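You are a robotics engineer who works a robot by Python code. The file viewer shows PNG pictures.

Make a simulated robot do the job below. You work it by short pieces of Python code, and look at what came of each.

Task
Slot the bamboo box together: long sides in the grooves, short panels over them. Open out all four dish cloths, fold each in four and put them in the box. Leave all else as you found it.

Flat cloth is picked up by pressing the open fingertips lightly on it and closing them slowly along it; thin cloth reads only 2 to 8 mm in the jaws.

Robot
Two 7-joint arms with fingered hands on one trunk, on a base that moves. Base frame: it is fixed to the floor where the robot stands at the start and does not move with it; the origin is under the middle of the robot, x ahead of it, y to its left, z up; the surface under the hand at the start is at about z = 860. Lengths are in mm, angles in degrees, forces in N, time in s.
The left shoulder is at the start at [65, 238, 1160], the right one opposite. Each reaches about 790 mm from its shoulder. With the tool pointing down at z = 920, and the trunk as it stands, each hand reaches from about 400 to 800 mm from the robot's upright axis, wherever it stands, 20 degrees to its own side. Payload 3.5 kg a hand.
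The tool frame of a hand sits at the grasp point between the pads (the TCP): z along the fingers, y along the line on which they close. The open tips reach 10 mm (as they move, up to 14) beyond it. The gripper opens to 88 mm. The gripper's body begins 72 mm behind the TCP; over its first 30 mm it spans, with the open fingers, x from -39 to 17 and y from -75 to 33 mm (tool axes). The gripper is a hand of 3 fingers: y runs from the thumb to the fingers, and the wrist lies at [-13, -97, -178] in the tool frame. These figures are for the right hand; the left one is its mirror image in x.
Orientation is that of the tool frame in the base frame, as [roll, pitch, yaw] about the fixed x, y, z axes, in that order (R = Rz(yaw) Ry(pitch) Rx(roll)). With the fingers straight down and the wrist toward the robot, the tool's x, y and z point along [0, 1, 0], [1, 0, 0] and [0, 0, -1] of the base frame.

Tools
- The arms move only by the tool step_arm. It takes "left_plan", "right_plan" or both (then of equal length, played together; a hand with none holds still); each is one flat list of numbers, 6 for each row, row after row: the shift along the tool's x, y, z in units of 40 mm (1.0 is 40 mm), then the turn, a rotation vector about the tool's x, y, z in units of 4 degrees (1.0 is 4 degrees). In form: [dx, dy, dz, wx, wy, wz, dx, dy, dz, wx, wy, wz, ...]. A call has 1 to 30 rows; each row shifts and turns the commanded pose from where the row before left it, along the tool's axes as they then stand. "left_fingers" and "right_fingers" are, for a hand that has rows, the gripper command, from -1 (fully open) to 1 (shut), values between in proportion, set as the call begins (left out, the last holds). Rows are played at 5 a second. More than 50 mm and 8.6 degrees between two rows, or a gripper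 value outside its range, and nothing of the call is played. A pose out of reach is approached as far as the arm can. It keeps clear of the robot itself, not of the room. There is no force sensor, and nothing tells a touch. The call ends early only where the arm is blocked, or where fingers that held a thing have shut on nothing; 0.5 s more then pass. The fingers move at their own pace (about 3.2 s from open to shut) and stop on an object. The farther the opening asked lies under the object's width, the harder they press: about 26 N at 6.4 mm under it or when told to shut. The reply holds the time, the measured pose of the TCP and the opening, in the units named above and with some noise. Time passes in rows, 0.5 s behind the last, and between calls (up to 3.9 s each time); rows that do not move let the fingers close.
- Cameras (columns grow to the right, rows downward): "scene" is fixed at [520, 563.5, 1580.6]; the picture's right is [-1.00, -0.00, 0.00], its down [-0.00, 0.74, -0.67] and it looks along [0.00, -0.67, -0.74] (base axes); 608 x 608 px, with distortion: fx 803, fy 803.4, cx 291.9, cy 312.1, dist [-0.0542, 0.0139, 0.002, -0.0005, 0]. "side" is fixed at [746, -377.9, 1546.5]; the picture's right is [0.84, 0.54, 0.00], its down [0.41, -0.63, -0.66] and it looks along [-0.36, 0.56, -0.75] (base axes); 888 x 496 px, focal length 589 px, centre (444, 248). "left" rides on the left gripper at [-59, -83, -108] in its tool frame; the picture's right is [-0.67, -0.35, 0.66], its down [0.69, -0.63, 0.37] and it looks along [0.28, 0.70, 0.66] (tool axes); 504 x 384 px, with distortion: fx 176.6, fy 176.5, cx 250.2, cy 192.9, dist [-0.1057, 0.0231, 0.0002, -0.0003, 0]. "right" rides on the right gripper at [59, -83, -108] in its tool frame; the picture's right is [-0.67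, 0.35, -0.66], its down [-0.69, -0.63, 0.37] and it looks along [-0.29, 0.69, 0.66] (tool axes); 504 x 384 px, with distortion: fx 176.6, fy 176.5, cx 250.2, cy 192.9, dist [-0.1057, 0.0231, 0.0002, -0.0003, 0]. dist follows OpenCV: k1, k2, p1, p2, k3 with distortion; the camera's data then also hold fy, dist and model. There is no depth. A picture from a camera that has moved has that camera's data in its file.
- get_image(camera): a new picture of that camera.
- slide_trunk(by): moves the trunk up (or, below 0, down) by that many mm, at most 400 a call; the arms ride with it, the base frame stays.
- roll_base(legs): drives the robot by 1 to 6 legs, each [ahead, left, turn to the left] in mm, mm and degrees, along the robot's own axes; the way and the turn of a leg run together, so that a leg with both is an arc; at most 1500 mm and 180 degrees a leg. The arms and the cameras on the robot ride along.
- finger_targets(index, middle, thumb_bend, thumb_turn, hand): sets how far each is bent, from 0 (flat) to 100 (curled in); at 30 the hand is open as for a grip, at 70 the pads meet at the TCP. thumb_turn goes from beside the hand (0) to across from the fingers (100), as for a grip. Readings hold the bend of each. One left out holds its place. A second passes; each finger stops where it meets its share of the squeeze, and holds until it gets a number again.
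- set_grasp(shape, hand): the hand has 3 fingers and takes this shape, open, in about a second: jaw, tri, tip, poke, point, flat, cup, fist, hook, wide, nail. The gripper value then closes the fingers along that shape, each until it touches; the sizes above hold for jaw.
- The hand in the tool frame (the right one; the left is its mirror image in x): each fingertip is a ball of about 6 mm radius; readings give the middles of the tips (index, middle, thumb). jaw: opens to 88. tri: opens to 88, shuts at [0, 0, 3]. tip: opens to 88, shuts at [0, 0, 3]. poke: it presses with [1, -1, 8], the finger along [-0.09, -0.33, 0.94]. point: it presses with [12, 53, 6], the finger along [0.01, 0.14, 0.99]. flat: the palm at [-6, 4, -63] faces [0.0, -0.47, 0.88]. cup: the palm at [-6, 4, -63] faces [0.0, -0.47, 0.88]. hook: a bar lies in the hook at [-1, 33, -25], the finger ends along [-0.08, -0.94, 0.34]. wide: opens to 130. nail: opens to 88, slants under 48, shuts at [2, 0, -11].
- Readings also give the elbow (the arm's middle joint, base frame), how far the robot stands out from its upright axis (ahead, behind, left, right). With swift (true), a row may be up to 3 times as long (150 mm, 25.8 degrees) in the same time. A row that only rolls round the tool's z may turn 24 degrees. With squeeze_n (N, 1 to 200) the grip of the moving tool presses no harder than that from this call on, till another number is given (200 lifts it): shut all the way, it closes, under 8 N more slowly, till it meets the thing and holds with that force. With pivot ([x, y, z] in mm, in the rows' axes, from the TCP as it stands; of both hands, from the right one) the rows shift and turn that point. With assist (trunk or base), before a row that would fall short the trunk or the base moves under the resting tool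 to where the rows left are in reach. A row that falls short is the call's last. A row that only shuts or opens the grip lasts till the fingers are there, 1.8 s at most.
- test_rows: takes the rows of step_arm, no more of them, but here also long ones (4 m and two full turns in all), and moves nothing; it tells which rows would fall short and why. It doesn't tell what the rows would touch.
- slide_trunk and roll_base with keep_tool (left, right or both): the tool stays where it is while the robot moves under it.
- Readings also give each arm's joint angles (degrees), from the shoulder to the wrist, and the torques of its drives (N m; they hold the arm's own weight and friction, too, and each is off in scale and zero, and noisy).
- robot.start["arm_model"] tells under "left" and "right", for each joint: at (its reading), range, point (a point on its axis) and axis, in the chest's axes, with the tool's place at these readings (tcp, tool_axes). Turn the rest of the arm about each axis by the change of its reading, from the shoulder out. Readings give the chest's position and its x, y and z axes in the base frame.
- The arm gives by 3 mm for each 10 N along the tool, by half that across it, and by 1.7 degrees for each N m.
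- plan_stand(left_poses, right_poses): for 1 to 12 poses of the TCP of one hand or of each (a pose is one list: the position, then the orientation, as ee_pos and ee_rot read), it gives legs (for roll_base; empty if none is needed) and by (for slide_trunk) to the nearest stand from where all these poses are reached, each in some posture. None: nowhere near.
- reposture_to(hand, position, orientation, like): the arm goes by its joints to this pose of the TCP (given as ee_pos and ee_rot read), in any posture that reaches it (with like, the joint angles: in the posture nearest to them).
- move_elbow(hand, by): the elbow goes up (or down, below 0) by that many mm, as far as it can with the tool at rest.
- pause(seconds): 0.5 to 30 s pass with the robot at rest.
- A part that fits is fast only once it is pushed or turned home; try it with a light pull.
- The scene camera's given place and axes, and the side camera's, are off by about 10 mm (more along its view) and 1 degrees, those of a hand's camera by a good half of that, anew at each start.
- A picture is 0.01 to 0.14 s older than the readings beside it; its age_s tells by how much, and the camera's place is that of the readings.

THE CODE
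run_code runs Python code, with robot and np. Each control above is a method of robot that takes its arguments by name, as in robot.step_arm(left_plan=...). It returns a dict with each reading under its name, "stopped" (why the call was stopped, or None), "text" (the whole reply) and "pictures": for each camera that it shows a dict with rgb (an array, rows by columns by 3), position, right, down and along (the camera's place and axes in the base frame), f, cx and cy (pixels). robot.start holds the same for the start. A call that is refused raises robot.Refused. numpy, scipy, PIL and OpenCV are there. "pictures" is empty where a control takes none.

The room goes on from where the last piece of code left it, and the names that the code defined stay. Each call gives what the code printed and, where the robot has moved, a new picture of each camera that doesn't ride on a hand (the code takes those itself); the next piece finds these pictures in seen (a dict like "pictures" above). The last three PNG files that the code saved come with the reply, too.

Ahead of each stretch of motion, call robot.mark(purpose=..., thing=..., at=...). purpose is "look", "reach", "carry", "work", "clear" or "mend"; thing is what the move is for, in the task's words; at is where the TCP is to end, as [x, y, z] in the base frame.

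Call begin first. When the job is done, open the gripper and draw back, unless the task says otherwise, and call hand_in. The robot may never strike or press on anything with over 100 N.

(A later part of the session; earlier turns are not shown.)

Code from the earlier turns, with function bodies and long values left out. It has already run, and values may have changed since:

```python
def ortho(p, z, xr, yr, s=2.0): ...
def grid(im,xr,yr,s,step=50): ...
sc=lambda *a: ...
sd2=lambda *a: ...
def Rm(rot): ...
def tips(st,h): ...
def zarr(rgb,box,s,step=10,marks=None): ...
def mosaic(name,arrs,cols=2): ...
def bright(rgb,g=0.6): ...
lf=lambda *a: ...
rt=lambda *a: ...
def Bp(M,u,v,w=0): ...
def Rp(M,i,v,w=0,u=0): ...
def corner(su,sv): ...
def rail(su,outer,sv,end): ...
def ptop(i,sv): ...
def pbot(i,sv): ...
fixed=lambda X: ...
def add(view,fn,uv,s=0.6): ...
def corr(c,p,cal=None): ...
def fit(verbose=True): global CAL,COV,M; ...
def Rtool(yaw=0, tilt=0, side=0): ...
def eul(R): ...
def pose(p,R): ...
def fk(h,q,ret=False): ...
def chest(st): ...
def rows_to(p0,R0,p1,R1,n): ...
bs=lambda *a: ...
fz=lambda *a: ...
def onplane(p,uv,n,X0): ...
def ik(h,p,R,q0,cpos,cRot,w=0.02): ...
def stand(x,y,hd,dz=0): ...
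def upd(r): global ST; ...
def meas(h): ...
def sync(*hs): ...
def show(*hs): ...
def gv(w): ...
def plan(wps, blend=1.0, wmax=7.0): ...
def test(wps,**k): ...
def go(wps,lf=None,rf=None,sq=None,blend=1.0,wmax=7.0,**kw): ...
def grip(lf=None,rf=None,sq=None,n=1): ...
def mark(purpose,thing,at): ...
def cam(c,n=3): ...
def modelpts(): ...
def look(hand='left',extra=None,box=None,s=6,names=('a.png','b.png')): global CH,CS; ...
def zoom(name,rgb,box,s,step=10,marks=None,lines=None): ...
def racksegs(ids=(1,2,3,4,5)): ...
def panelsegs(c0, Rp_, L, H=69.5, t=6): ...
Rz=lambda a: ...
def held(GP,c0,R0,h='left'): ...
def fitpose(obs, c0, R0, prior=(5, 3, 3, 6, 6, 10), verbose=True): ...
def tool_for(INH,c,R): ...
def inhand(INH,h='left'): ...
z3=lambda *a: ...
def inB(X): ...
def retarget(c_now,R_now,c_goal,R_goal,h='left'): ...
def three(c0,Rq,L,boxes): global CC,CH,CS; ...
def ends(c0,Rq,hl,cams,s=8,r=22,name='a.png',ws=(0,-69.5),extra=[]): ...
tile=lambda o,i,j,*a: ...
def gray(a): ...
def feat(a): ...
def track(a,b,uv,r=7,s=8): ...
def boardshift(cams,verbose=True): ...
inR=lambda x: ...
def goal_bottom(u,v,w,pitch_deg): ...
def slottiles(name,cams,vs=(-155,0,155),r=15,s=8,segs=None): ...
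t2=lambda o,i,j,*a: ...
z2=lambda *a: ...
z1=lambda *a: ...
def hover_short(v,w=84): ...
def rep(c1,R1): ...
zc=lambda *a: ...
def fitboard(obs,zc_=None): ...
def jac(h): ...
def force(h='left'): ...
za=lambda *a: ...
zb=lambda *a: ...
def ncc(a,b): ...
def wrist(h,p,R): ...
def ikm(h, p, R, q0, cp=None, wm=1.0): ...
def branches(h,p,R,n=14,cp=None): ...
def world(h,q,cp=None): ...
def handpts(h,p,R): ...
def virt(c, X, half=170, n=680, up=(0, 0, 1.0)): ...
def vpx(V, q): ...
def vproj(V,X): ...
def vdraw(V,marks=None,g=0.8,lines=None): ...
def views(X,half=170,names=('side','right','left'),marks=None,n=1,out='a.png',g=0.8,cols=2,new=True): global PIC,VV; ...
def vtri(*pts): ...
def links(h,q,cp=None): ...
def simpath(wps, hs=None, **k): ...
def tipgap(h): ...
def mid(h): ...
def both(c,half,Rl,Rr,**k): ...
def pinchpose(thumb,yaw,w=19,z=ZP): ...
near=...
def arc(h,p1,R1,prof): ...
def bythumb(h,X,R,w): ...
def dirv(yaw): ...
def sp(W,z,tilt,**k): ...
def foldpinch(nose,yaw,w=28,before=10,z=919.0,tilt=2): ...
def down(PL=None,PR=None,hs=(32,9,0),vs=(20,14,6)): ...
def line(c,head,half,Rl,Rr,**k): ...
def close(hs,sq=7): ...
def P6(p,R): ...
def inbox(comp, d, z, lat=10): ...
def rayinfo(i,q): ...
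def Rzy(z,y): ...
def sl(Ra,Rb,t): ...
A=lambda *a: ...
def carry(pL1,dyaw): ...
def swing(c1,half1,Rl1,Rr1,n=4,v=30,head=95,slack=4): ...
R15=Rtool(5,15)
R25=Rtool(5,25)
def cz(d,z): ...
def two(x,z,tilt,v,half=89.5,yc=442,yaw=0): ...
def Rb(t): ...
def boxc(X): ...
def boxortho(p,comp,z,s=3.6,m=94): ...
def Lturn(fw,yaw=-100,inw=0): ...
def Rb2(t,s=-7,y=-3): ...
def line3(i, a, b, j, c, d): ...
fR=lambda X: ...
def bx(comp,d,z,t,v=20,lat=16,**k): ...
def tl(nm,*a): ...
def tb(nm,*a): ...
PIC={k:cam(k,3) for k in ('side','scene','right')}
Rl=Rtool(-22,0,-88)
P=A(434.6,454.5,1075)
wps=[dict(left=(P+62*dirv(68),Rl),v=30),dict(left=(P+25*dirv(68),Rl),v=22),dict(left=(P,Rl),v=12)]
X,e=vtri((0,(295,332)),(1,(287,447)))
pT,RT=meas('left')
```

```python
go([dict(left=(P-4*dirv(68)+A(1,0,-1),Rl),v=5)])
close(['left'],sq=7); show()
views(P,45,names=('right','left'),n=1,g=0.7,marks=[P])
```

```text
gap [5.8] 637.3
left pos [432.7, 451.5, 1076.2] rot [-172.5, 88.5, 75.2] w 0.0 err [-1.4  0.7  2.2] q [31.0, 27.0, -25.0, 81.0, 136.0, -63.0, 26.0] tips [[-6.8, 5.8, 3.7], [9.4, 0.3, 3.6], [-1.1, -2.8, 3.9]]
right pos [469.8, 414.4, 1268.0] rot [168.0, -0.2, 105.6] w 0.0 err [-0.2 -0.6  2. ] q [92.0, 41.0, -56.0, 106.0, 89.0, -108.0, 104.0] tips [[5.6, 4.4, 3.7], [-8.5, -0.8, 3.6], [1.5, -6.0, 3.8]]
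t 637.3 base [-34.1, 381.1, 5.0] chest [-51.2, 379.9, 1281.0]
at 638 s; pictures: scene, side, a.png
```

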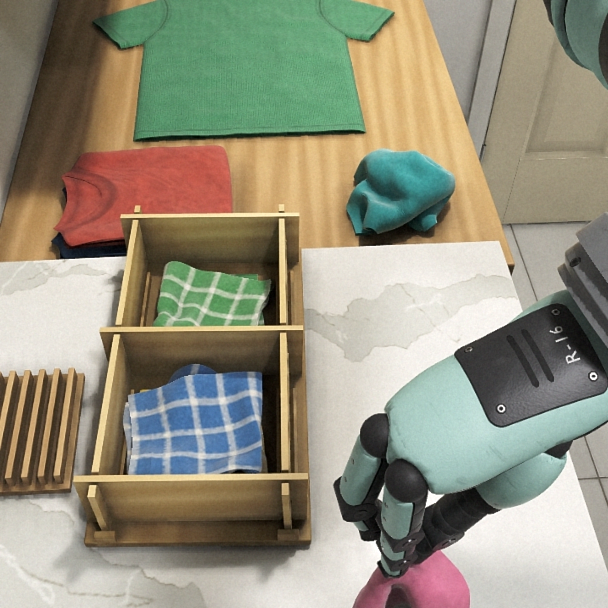

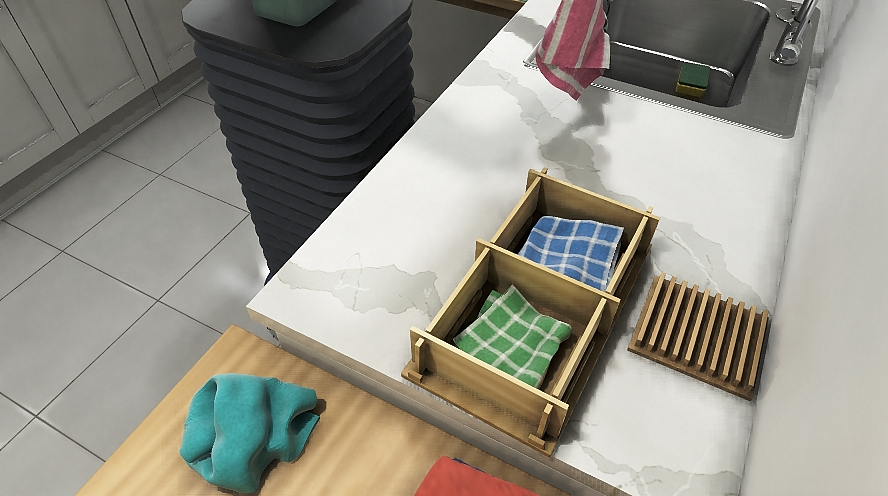

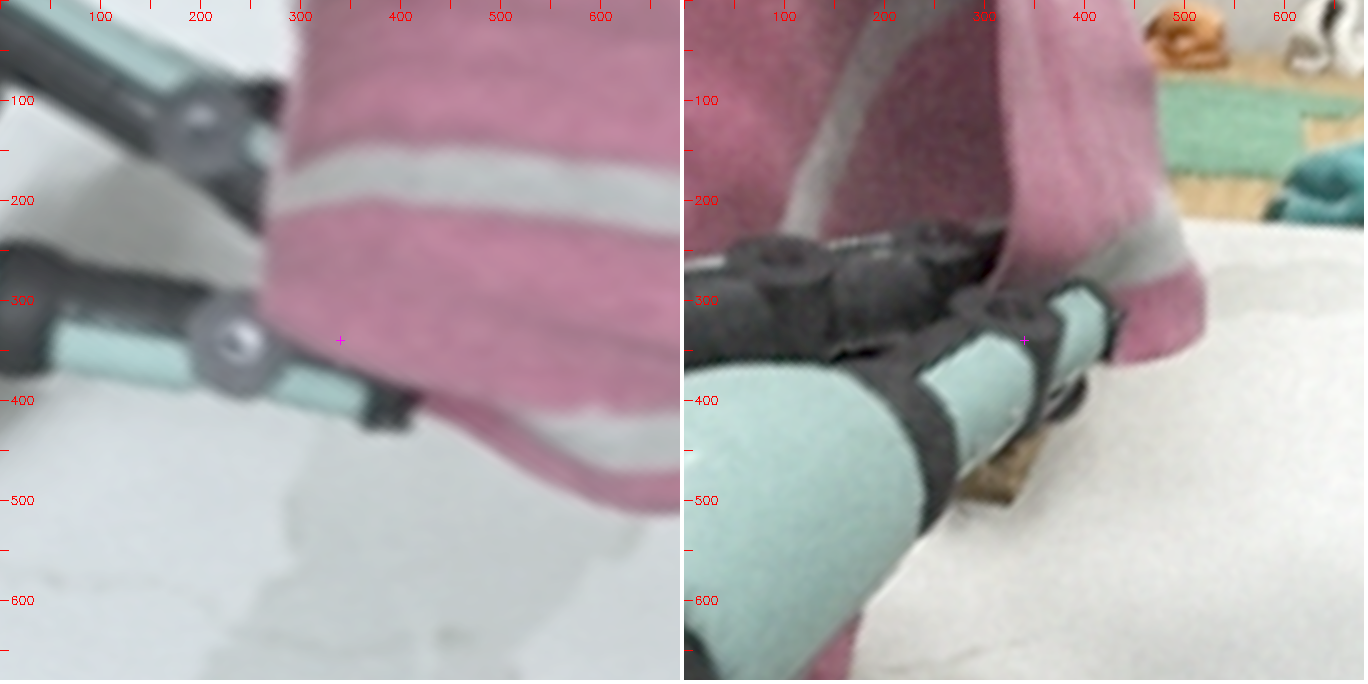

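```python
wps=swing(A(590,457,1195),97,R15,R15,n=4,v=26,slack=6)
for w in wps: w['w']=6
test(wps); simpath(wps)
mark('work','pink dish cloth, open out',A(582,554,1195))
go(wps); show(); print(tipgap('left'),tipgap('right'))
```

```text
17 rows: every row is in reach
left lowest elbow [ 140.  749. 1064.] min wrist z 1079.0 max err 0.0 end q [ 75.  40. -50.  87.  65. -92.  83.]
right lowest elbow [ 323.   89. 1287.] min wrist z 1342.0 max err 0.0 end q [ 82.  38. -59.  84.  67. -90.  90.]
left pos [580.5, 554.6, 1196.4] rot [165.4, 0.1, 94.7] w 0.0 err [-1.   1.   1.4] q [78.0, 43.0, -54.0, 89.0, 68.0, -90.0, 85.0] tips [[-7.5, 5.7, 4.4], [8.6, -1.1, 2.6], [-1.4, -2.3, 2.7]]
right pos [597.8, 359.5, 1197.2] rot [164.9, -0.2, 95.0] w 0.0 err [-0.7 -0.9  2.2] q [81.0, 38.0, -58.0, 86.0, 67.0, -92.0, 90.0] tips [[5.6, 4.4, 3.7], [-8.5, -0.8, 3.6], [1.5, -6.0, 3.8]]
t 641.9 base [-34.1, 381.1, 5.0] chest [-50.5, 379.9, 1281.0]
4.6 7.8
at 642 s; pictures: scene, side
```

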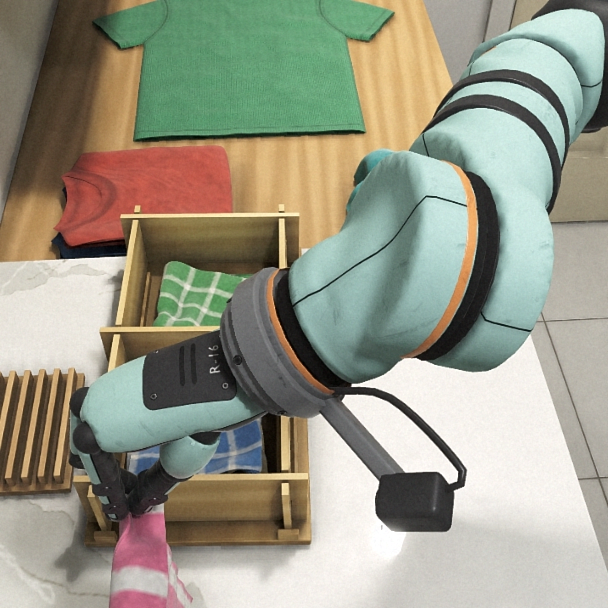

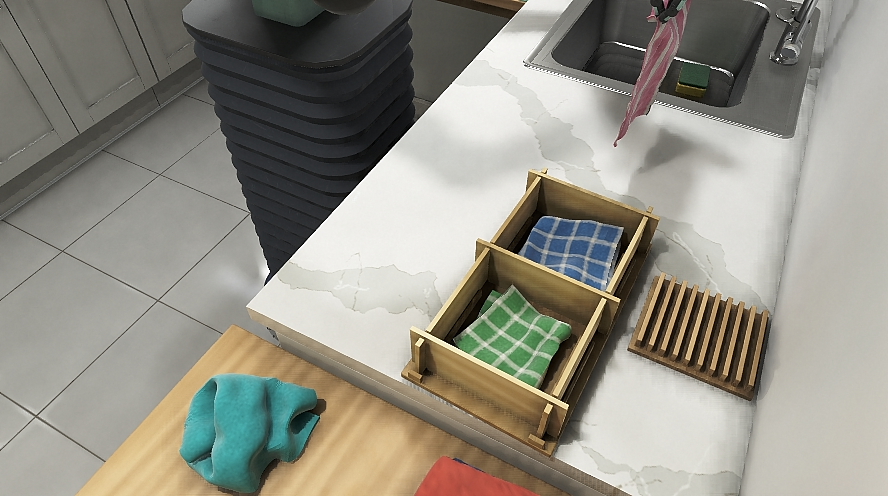

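```python
views(A(590,457,1100),170,names=('left','right','side','scene'),n=1,g=0.75)
```

```text
at 643 s; pictures: a.png
```

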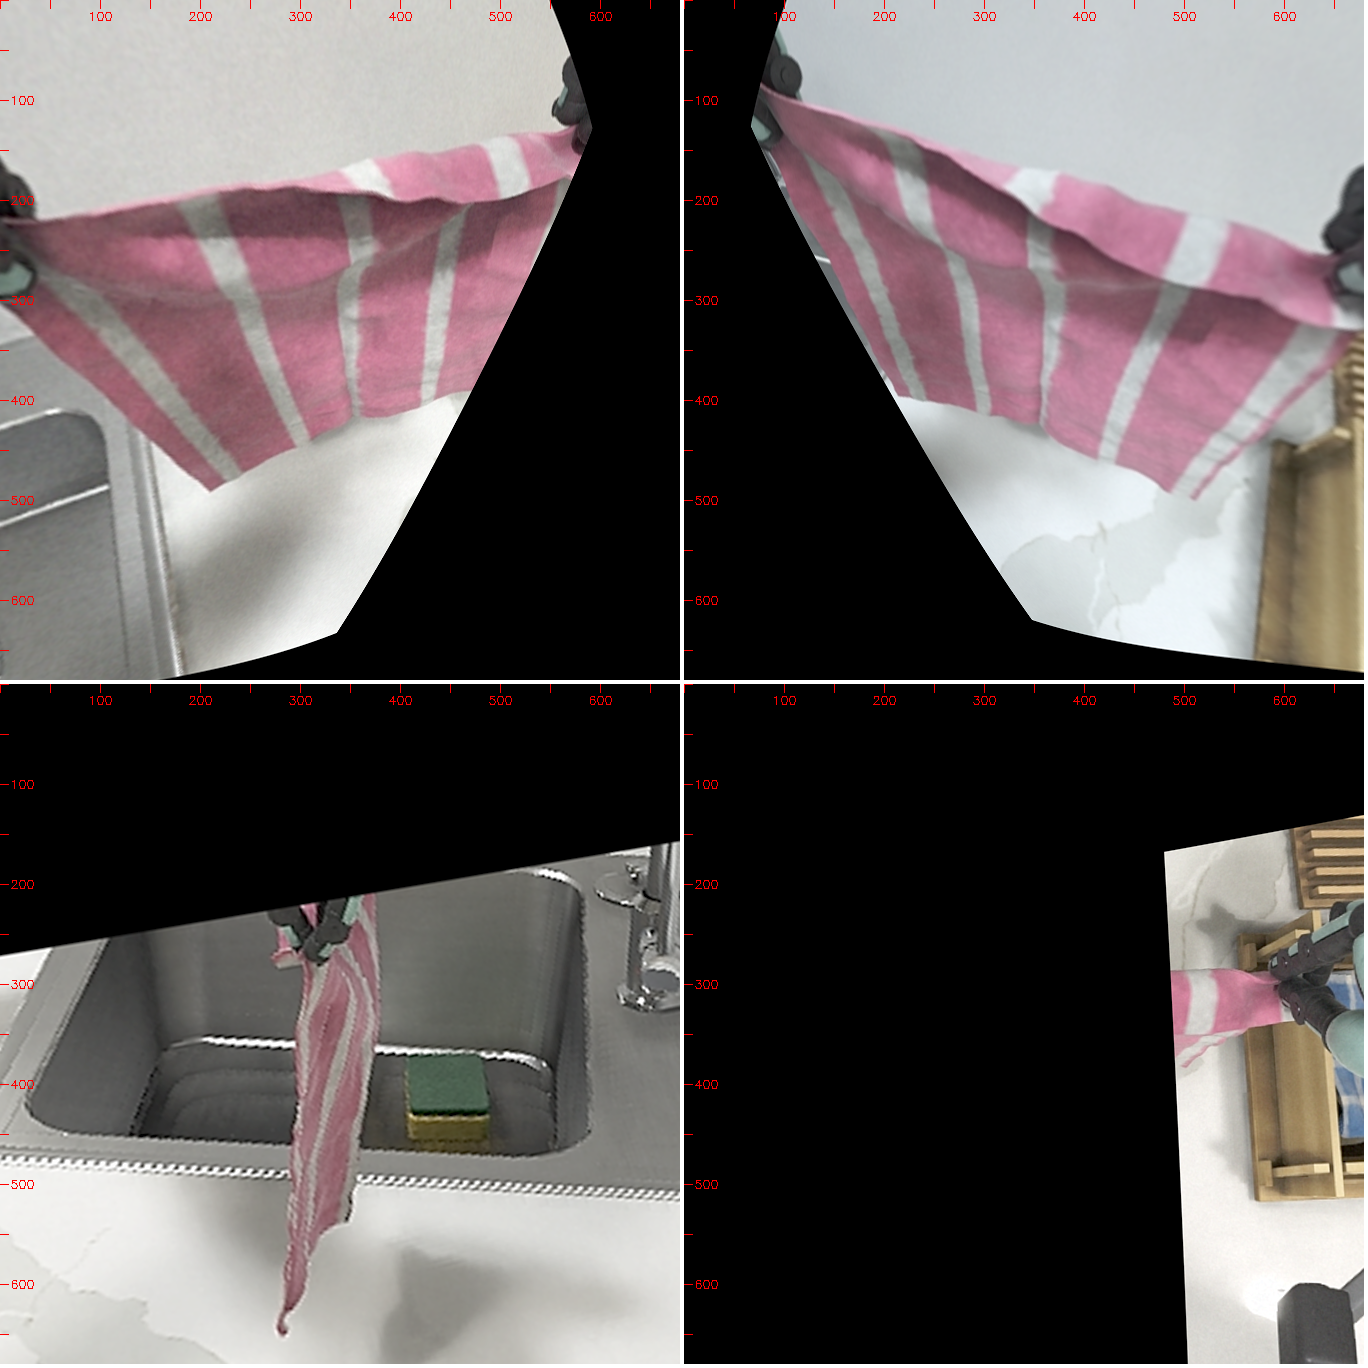

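```python
print('BR',vtri((1,(510,500)),(2,(283,650))),'BL',vtri((0,(210,490)),(1,(215,398))))
c0=A(615,460,0); R8=Rtool(5,8)
wps=[both(cz(0,1140),97,R15,R15,v=24),both(cz(-42,1100),97,R15,R15,v=22),both(cz(-100,1043),97,R15,R15,v=26),both(cz(-212,952),97,R25,Rtool(5,12),v=26),both(cz(-246,938),97,R25,R8,v=16),both(cz(-250,927),97,R25,R8,v=8)]
test(wps); simpath(wps)
mark('work','pink dish cloth, lay out flat',cz(-250,927))
go(wps)
views(A(470,450,912),160,names=('side','left','right'),n=1)
show()
```

```text
BR (array([584.3, 335.9, 997.2]), [[0.2, -0.6], [-0.5, 0.0]]) BL (array([572.6, 554. , 981.5]), [[0.6, 0.7], [1.3, -0.7]])
19 rows: every row is in reach
left lowest elbow [ 117.  807. 1090.] min wrist z 1047.0 max err 0.0 end q [ 34.  43. -75. 122.   9. -98. 121.]
right lowest elbow [ 242.   32. 1112.] min wrist z 1090.0 max err 0.0 end q [  45.   37.  -74.  118.   39. -105.  122.]
left pos [354.7, 535.1, 929.2] rot [155.5, 0.5, 94.6] w 0.0 err [-2.8  0.3  2.2] q [34.0, 44.0, -74.0, 124.0, 9.0, -98.0, 121.0] tips [[-7.5, 5.7, 4.4], [8.3, 0.0, 1.7], [-1.4, -2.3, 2.7]]
right pos [373.8, 342.2, 929.3] rot [172.0, -0.2, 94.6] w 0.0 err [-0.6  0.6  2.3] q [45.0, 37.0, -73.0, 119.0, 40.0, -107.0, 122.0] tips [[5.6, 4.4, 3.7], [-8.5, -0.8, 3.6], [1.5, -6.0, 3.8]]
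t 647.1 base [-34.1, 381.1, 5.0] chest [-52.2, 379.7, 1280.7]
at 647 s; pictures: scene, side, a.png
```

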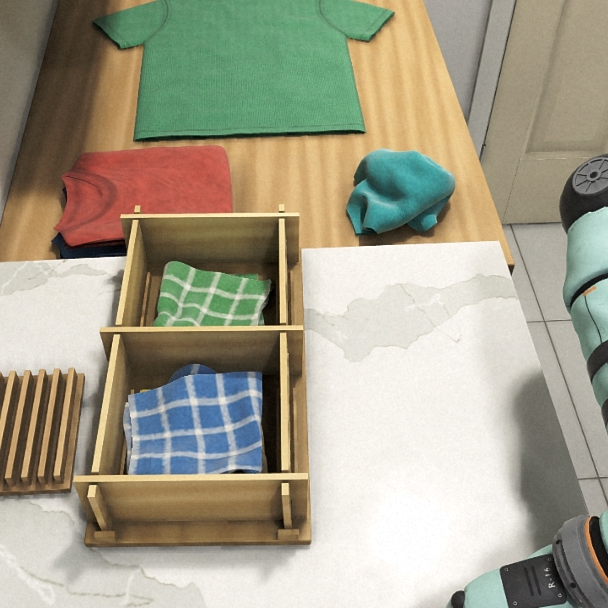

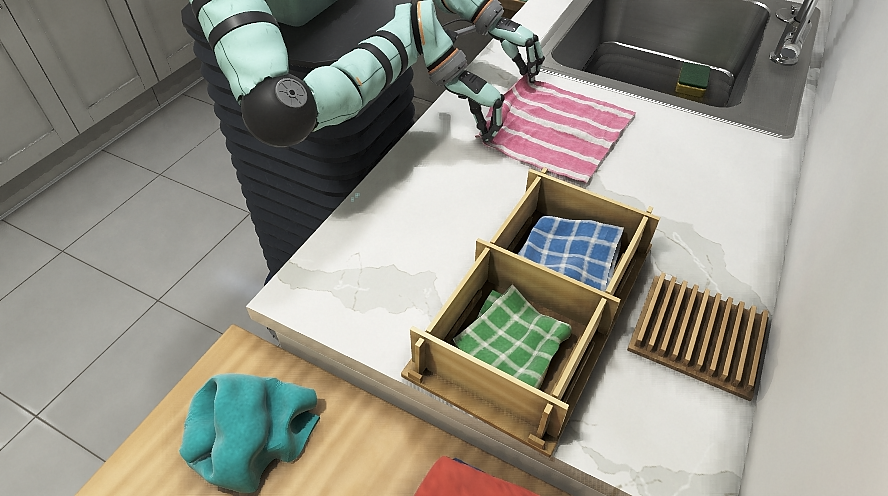

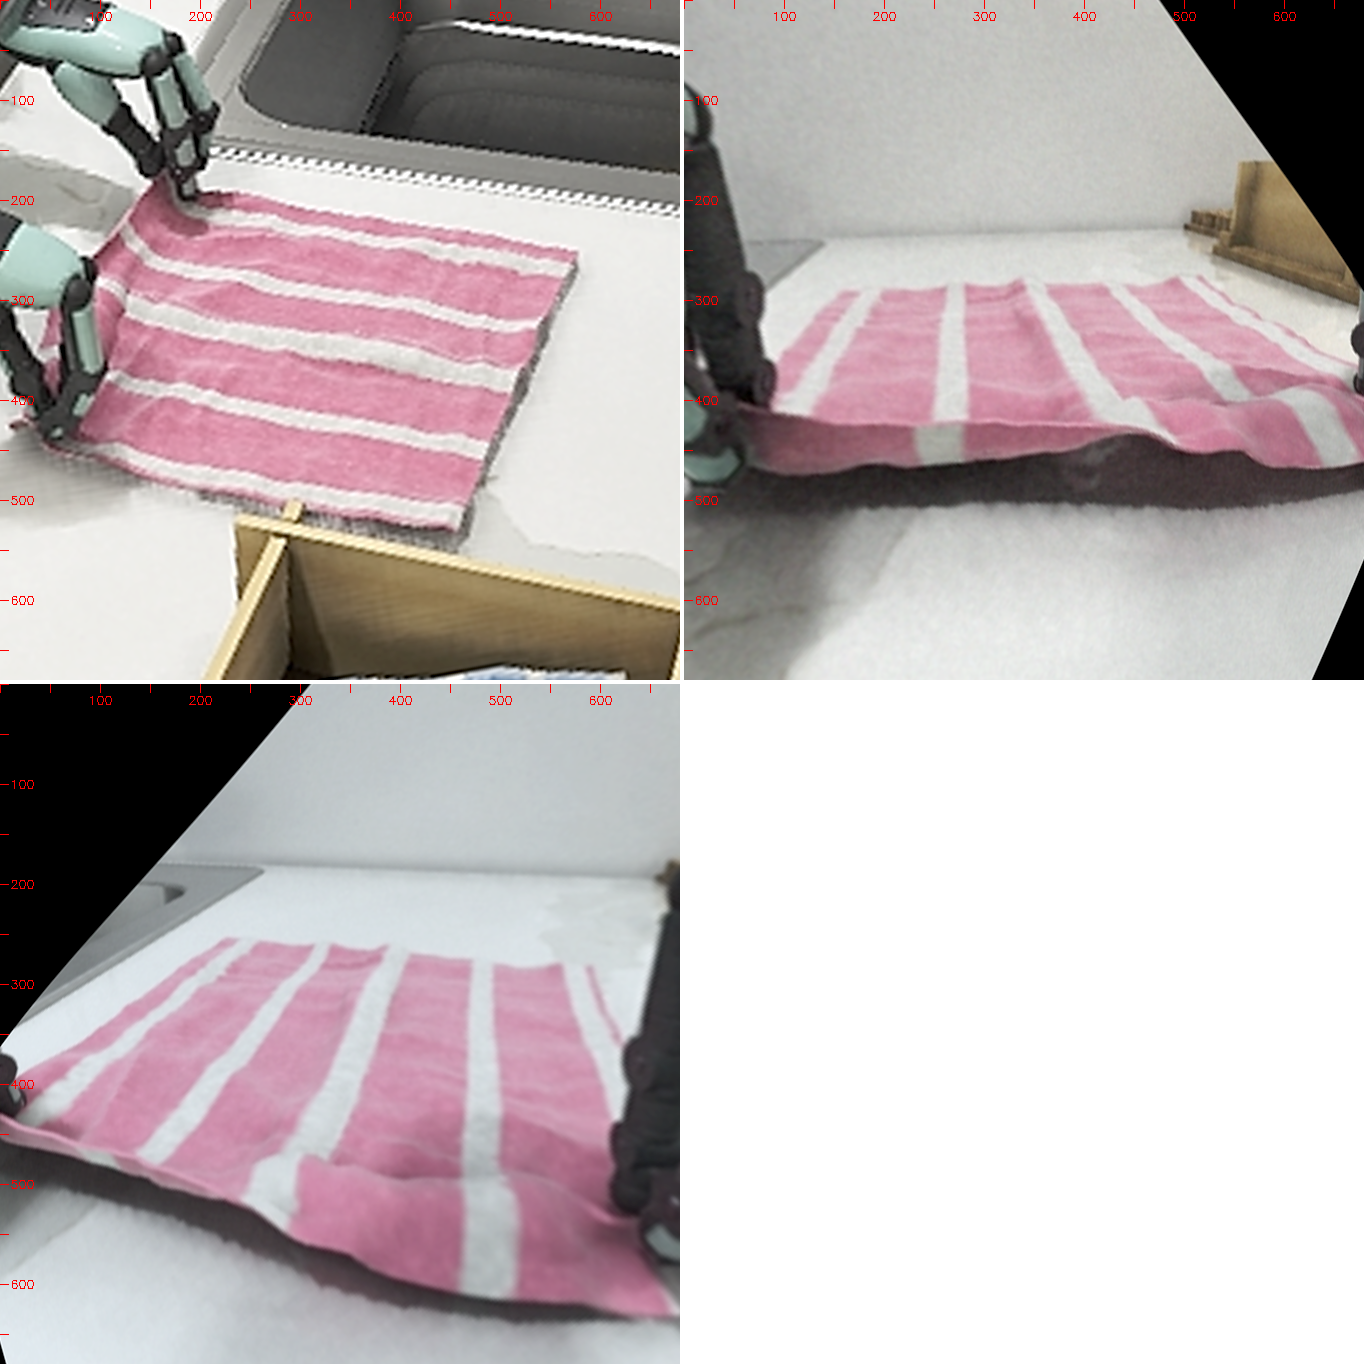

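```python
mark('clear','pink dish cloth',cz(-200,985))
go([both(cz(-252,928),97,R25,R8,v=1.0),both(cz(-262,943),97,R25,R8,v=9),both(cz(-257,966),97,Rtool(5,19),R8,v=14),both(cz(-195,985),93,Rtool(4,5),Rtool(4,3),v=26)],lf=gv(26),rf=gv(26))
views(A(470,450,912),160,names=('side','left','right'),n=3,out='b.png')
xr=(320,600); yr=(300,580)
ims=[grid(ortho(PIC[k],912.5,xr,yr,2.4),xr,yr,2.4,step=20) for k in ('side','left','right')]
mosaic('a.png',ims,2)
show()
```

```text
left pos [410.9, 535.9, 986.6] rot [175.3, 0.3, 93.9] w 27.0 err [-1.7  0.2  1.6] q [48.0, 44.0, -60.0, 118.0, 53.0, -100.0, 106.0] tips [[-5.1, 18.9, 3.5], [8.9, 18.7, 3.0], [0.7, -19.7, 1.9]]
right pos [427.9, 351.1, 986.2] rot [177.0, -0.1, 93.8] w 24.3 err [-0.9  0.7  1.2] q [54.0, 37.0, -64.0, 113.0, 57.0, -107.0, 114.0] tips [[5.4, 19.2, 3.7], [-10.7, 19.2, 3.1], [0.5, -19.9, 2.8]]
t 650.9 base [-34.1, 381.1, 5.0] chest [-51.4, 379.7, 1281.2]
at 651 s; pictures: scene, side, b.png, a.png
```

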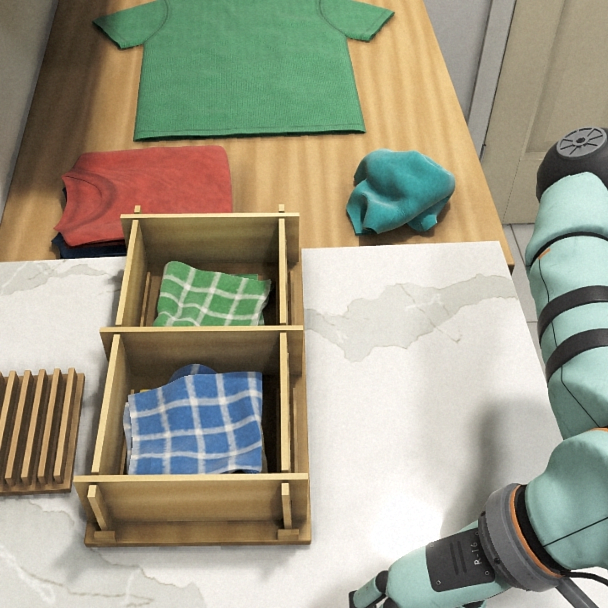

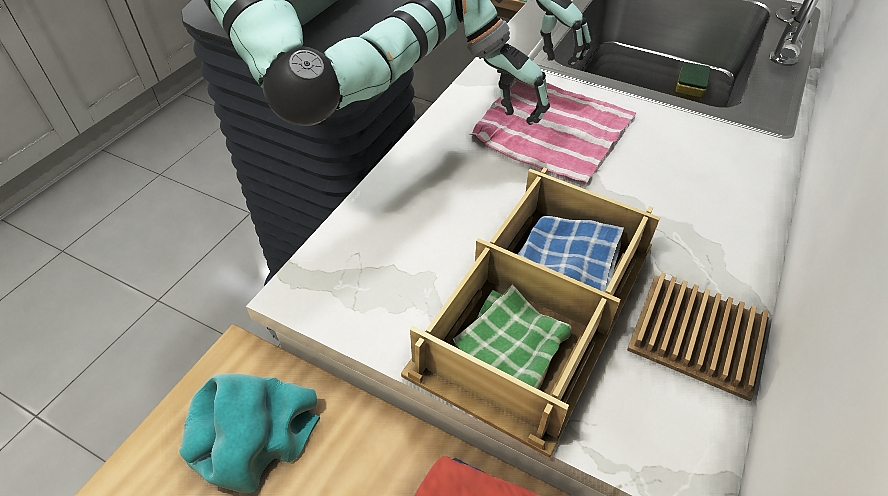

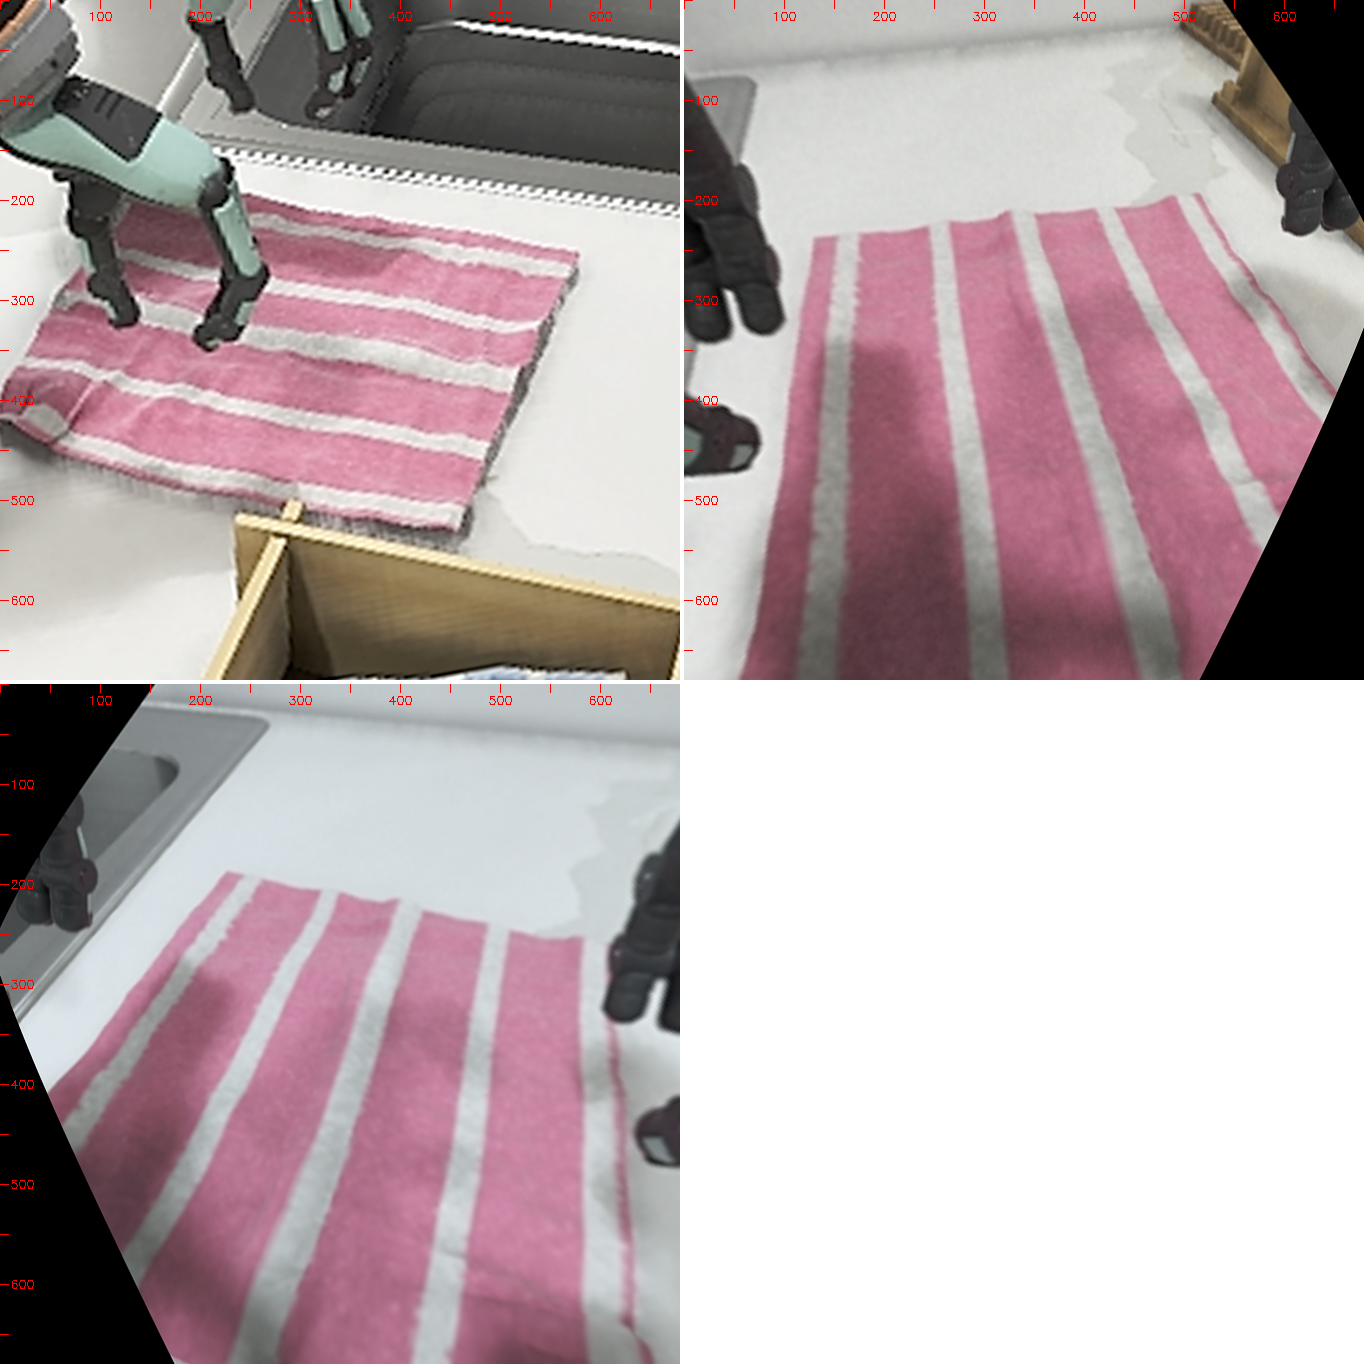

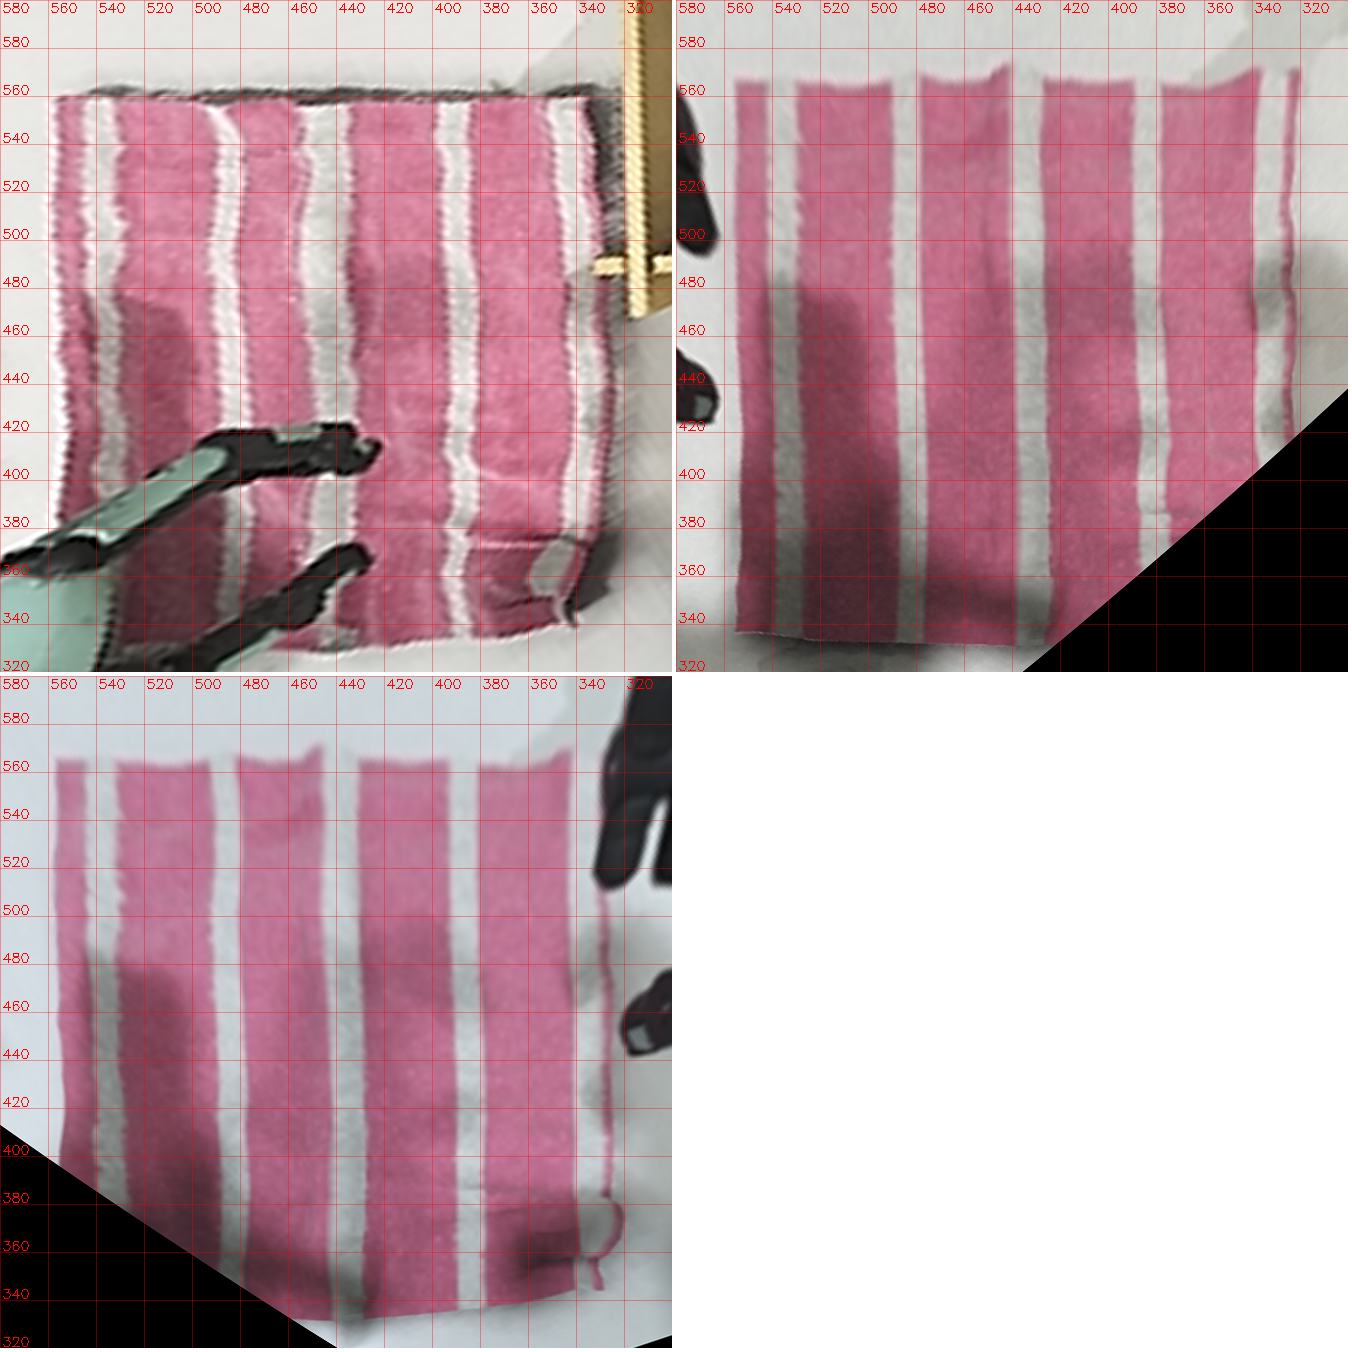

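```python
PL=(A(451,528.5,916.8),Rtool(-1,0.3)); PR=(A(450.5,350.5,917.2),Rtool(1,0.3))
wps=down(PL,PR)
mark('reach','pink dish cloth, middle line',PR[0])
go(wps,lf=gv(42),rf=gv(42)); show()
close(['left','right'],sq=7); show()
a,b=near()
```

```text
left pos [447.6, 529.1, 920.4] rot [180.0, 0.3, 88.5] w 41.1 err [-2.7 -0.5  3.6] q [48.0, 39.0, -63.0, 100.0, 48.0, -81.0, 89.0] tips [[-4.6, 27.2, 2.8], [9.9, 26.0, 3.2], [0.3, -27.4, 0.5]]
right pos [448.6, 351.5, 920.5] rot [179.6, 0.0, 90.8] w 40.3 err [-1.4  1.   3.3] q [51.0, 33.0, -67.0, 100.0, 50.0, -96.0, 110.0] tips [[5.0, 27.1, 4.0], [-10.7, 26.5, 2.8], [0.1, -27.8, 2.6]]
t 652.5 base [-34.1, 381.1, 5.0] chest [-52.2, 379.6, 1281.3]
gap [11.7, 11.3] 655.3
left pos [447.0, 528.7, 921.5] rot [-179.9, 0.3, 88.5] w 0.0 err [-3.3 -0.9  4.7] q [48.0, 39.0, -62.0, 100.0, 49.0, -81.0, 89.0] tips [[-4.4, 4.0, 4.1], [9.5, 3.2, 3.4], [-0.4, -8.1, 3.4]]
right pos [447.9, 351.5, 921.0] rot [179.7, -0.1, 90.8] w 0.0 err [-2.1  1.   3.8] q [51.0, 33.0, -67.0, 100.0, 50.0, -96.0, 110.0] tips [[5.0, 3.0, 4.3], [-8.5, 3.2, 3.3], [-1.4, -8.2, 3.6]]
t 655.3 base [-34.1, 381.1, 5.0] chest [-54.2, 379.3, 1281.2]
at 655 s; pictures: scene, side, a.png
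```

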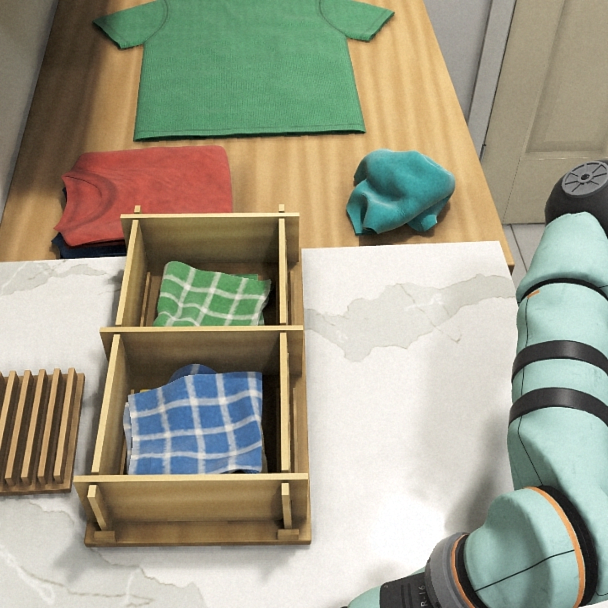

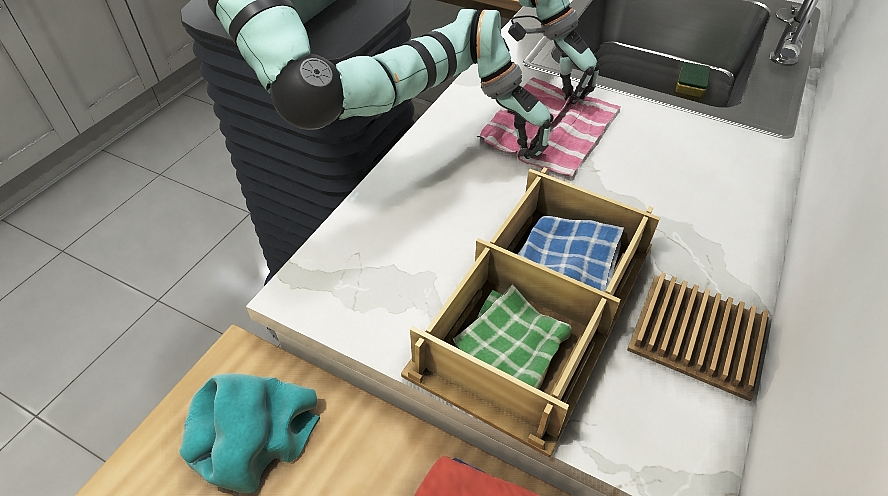

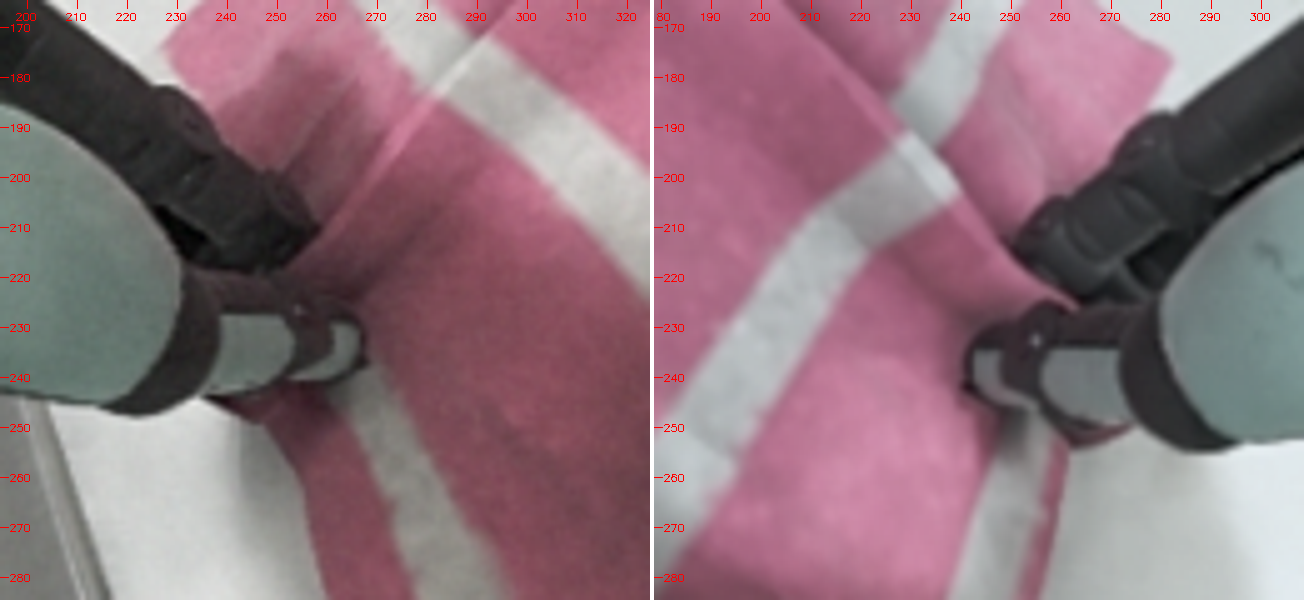

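```python
mark('work','pink dish cloth, first fold',A(515,355,1068))
go([two(449.5,935,0.3,9,half=89,yc=440),two(453,975,1,18,half=89.3,yc=441),two(480,1040,3,26,half=90,yc=443),two(515,1068,6,20,half=90,yc=445)])
show(); print(tipgap('left'),tipgap('right'))
```

```text
left pos [513.3, 535.1, 1069.0] rot [174.5, 0.1, 88.9] w 0.0 err [-1.7  0.1  1. ] q [62.0, 42.0, -54.0, 100.0, 64.0, -90.0, 86.0] tips [[-4.4, 4.0, 4.1], [8.9, 3.4, 3.8], [0.1, -7.2, 4.1]]
right pos [514.5, 355.9, 1069.8] rot [174.2, -0.2, 90.8] w 0.0 err [-0.5  0.9  1.8] q [65.0, 35.0, -57.0, 100.0, 65.0, -106.0, 106.0] tips [[5.0, 3.0, 4.3], [-8.5, 3.2, 3.3], [-1.2, -7.0, 3.2]]
t 658.0 base [-34.1, 381.1, 5.0] chest [-50.8, 379.7, 1280.5]
10.9 10.1
at 658 s; pictures: scene, side
```

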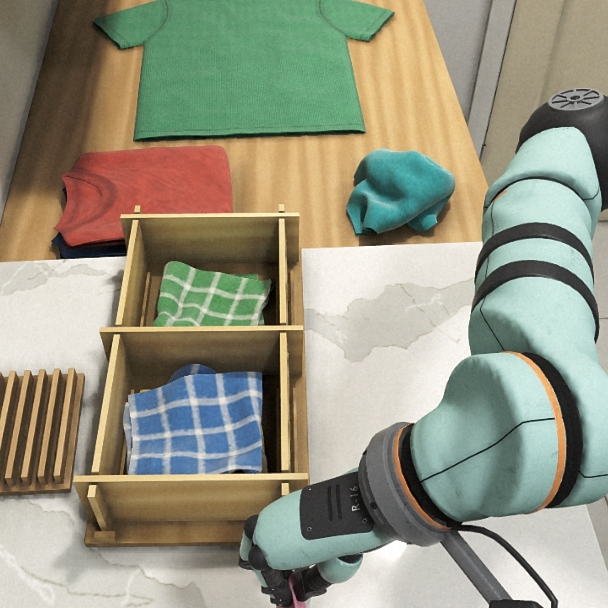

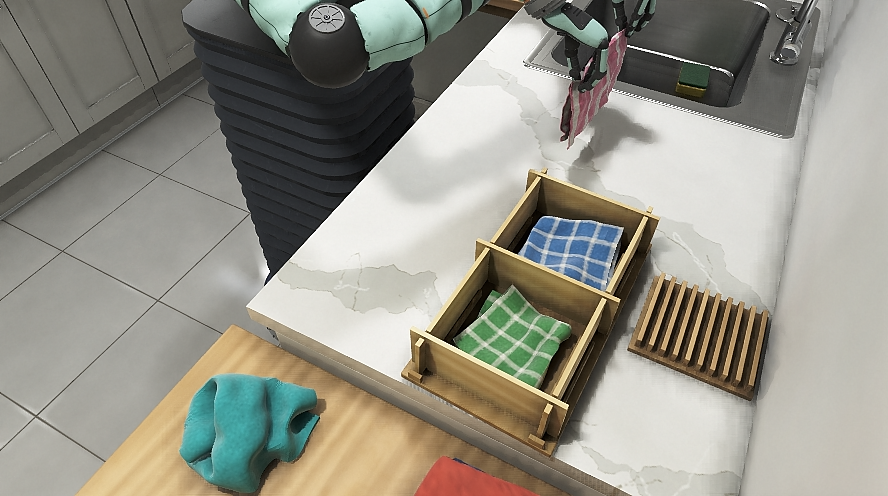

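```python
views(A(515,445,1000),150,names=('side','left','right'),n=1)
```

```text
at 659 s; pictures: a.png
```

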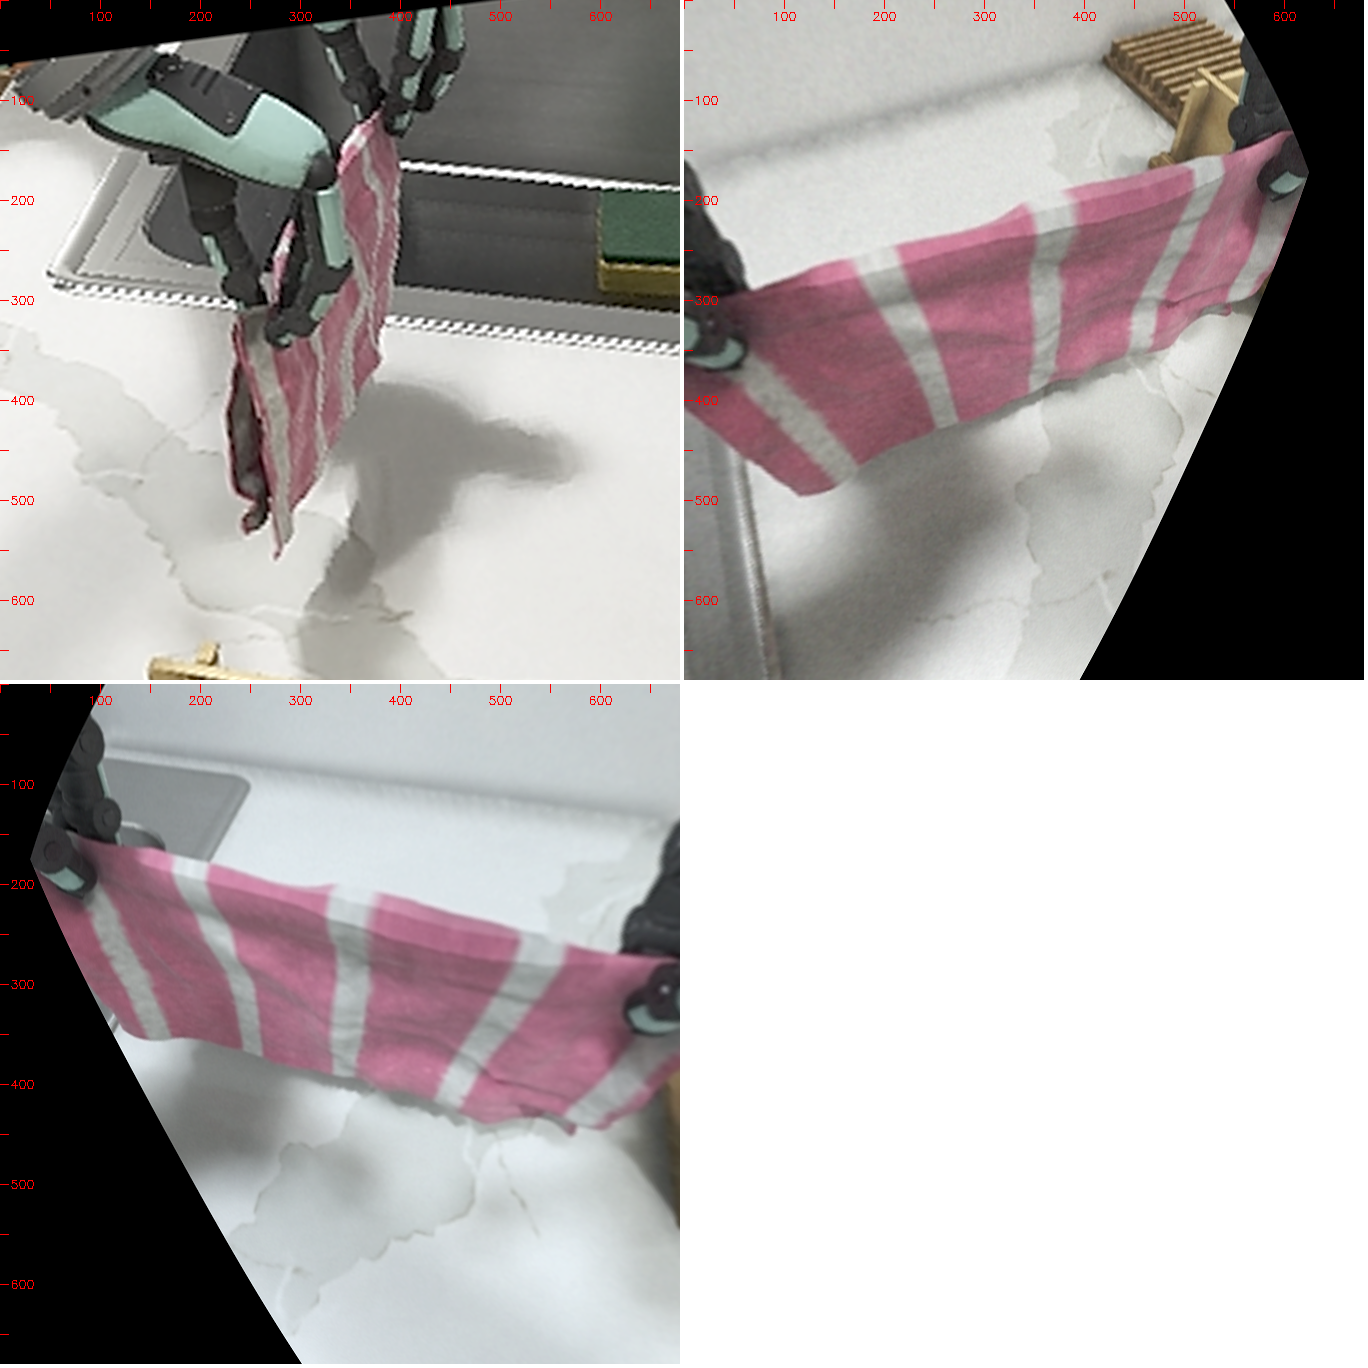

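```python
x0=532; kw=dict(half=90,yc=447)
go([two(x0,1036,12,16,**kw),two(x0-50,1008,18,20,**kw),two(x0-121,940,30,22,**kw),two(x0-136,927,33,10,**kw)])
mark('clear','pink dish cloth',A(376,358,956))
go([two(x0-137,928,33,1.0,**kw),two(x0-150,938,24,9,**kw),two(x0-156,956,3,14,**kw)],lf=gv(24),rf=gv(24))
show()
views(A(445,450,915),140,names=('side','left','right'),n=2,out='b.png')
xr=(350,530); yr=(310,590)
ims=[grid(ortho(PIC[k],915,xr,yr,2.4),xr,yr,2.4,step=20) for k in ('side','left','right')]
mosaic('a.png',ims,2)
```

```text
left pos [373.4, 537.6, 957.6] rot [177.3, 0.5, 88.8] w 22.6 err [-2.6  0.6  1.6] q [38.0, 45.0, -57.0, 122.0, 48.0, -97.0, 98.0] tips [[-5.2, 17.9, 3.6], [9.2, 17.5, 4.0], [0.0, -19.0, 3.1]]
right pos [375.3, 358.5, 957.6] rot [177.0, -0.3, 90.9] w 23.5 err [-0.7  1.5  1.6] q [41.0, 30.0, -60.0, 118.0, 51.0, -120.0, 120.0] tips [[5.2, 17.9, 3.9], [-8.8, 17.8, 4.2], [0.3, -19.3, 1.7]]
t 664.4 base [-34.1, 381.1, 5.0] chest [-51.9, 379.9, 1281.3]
at 664 s; pictures: scene, side, b.png, a.png
```

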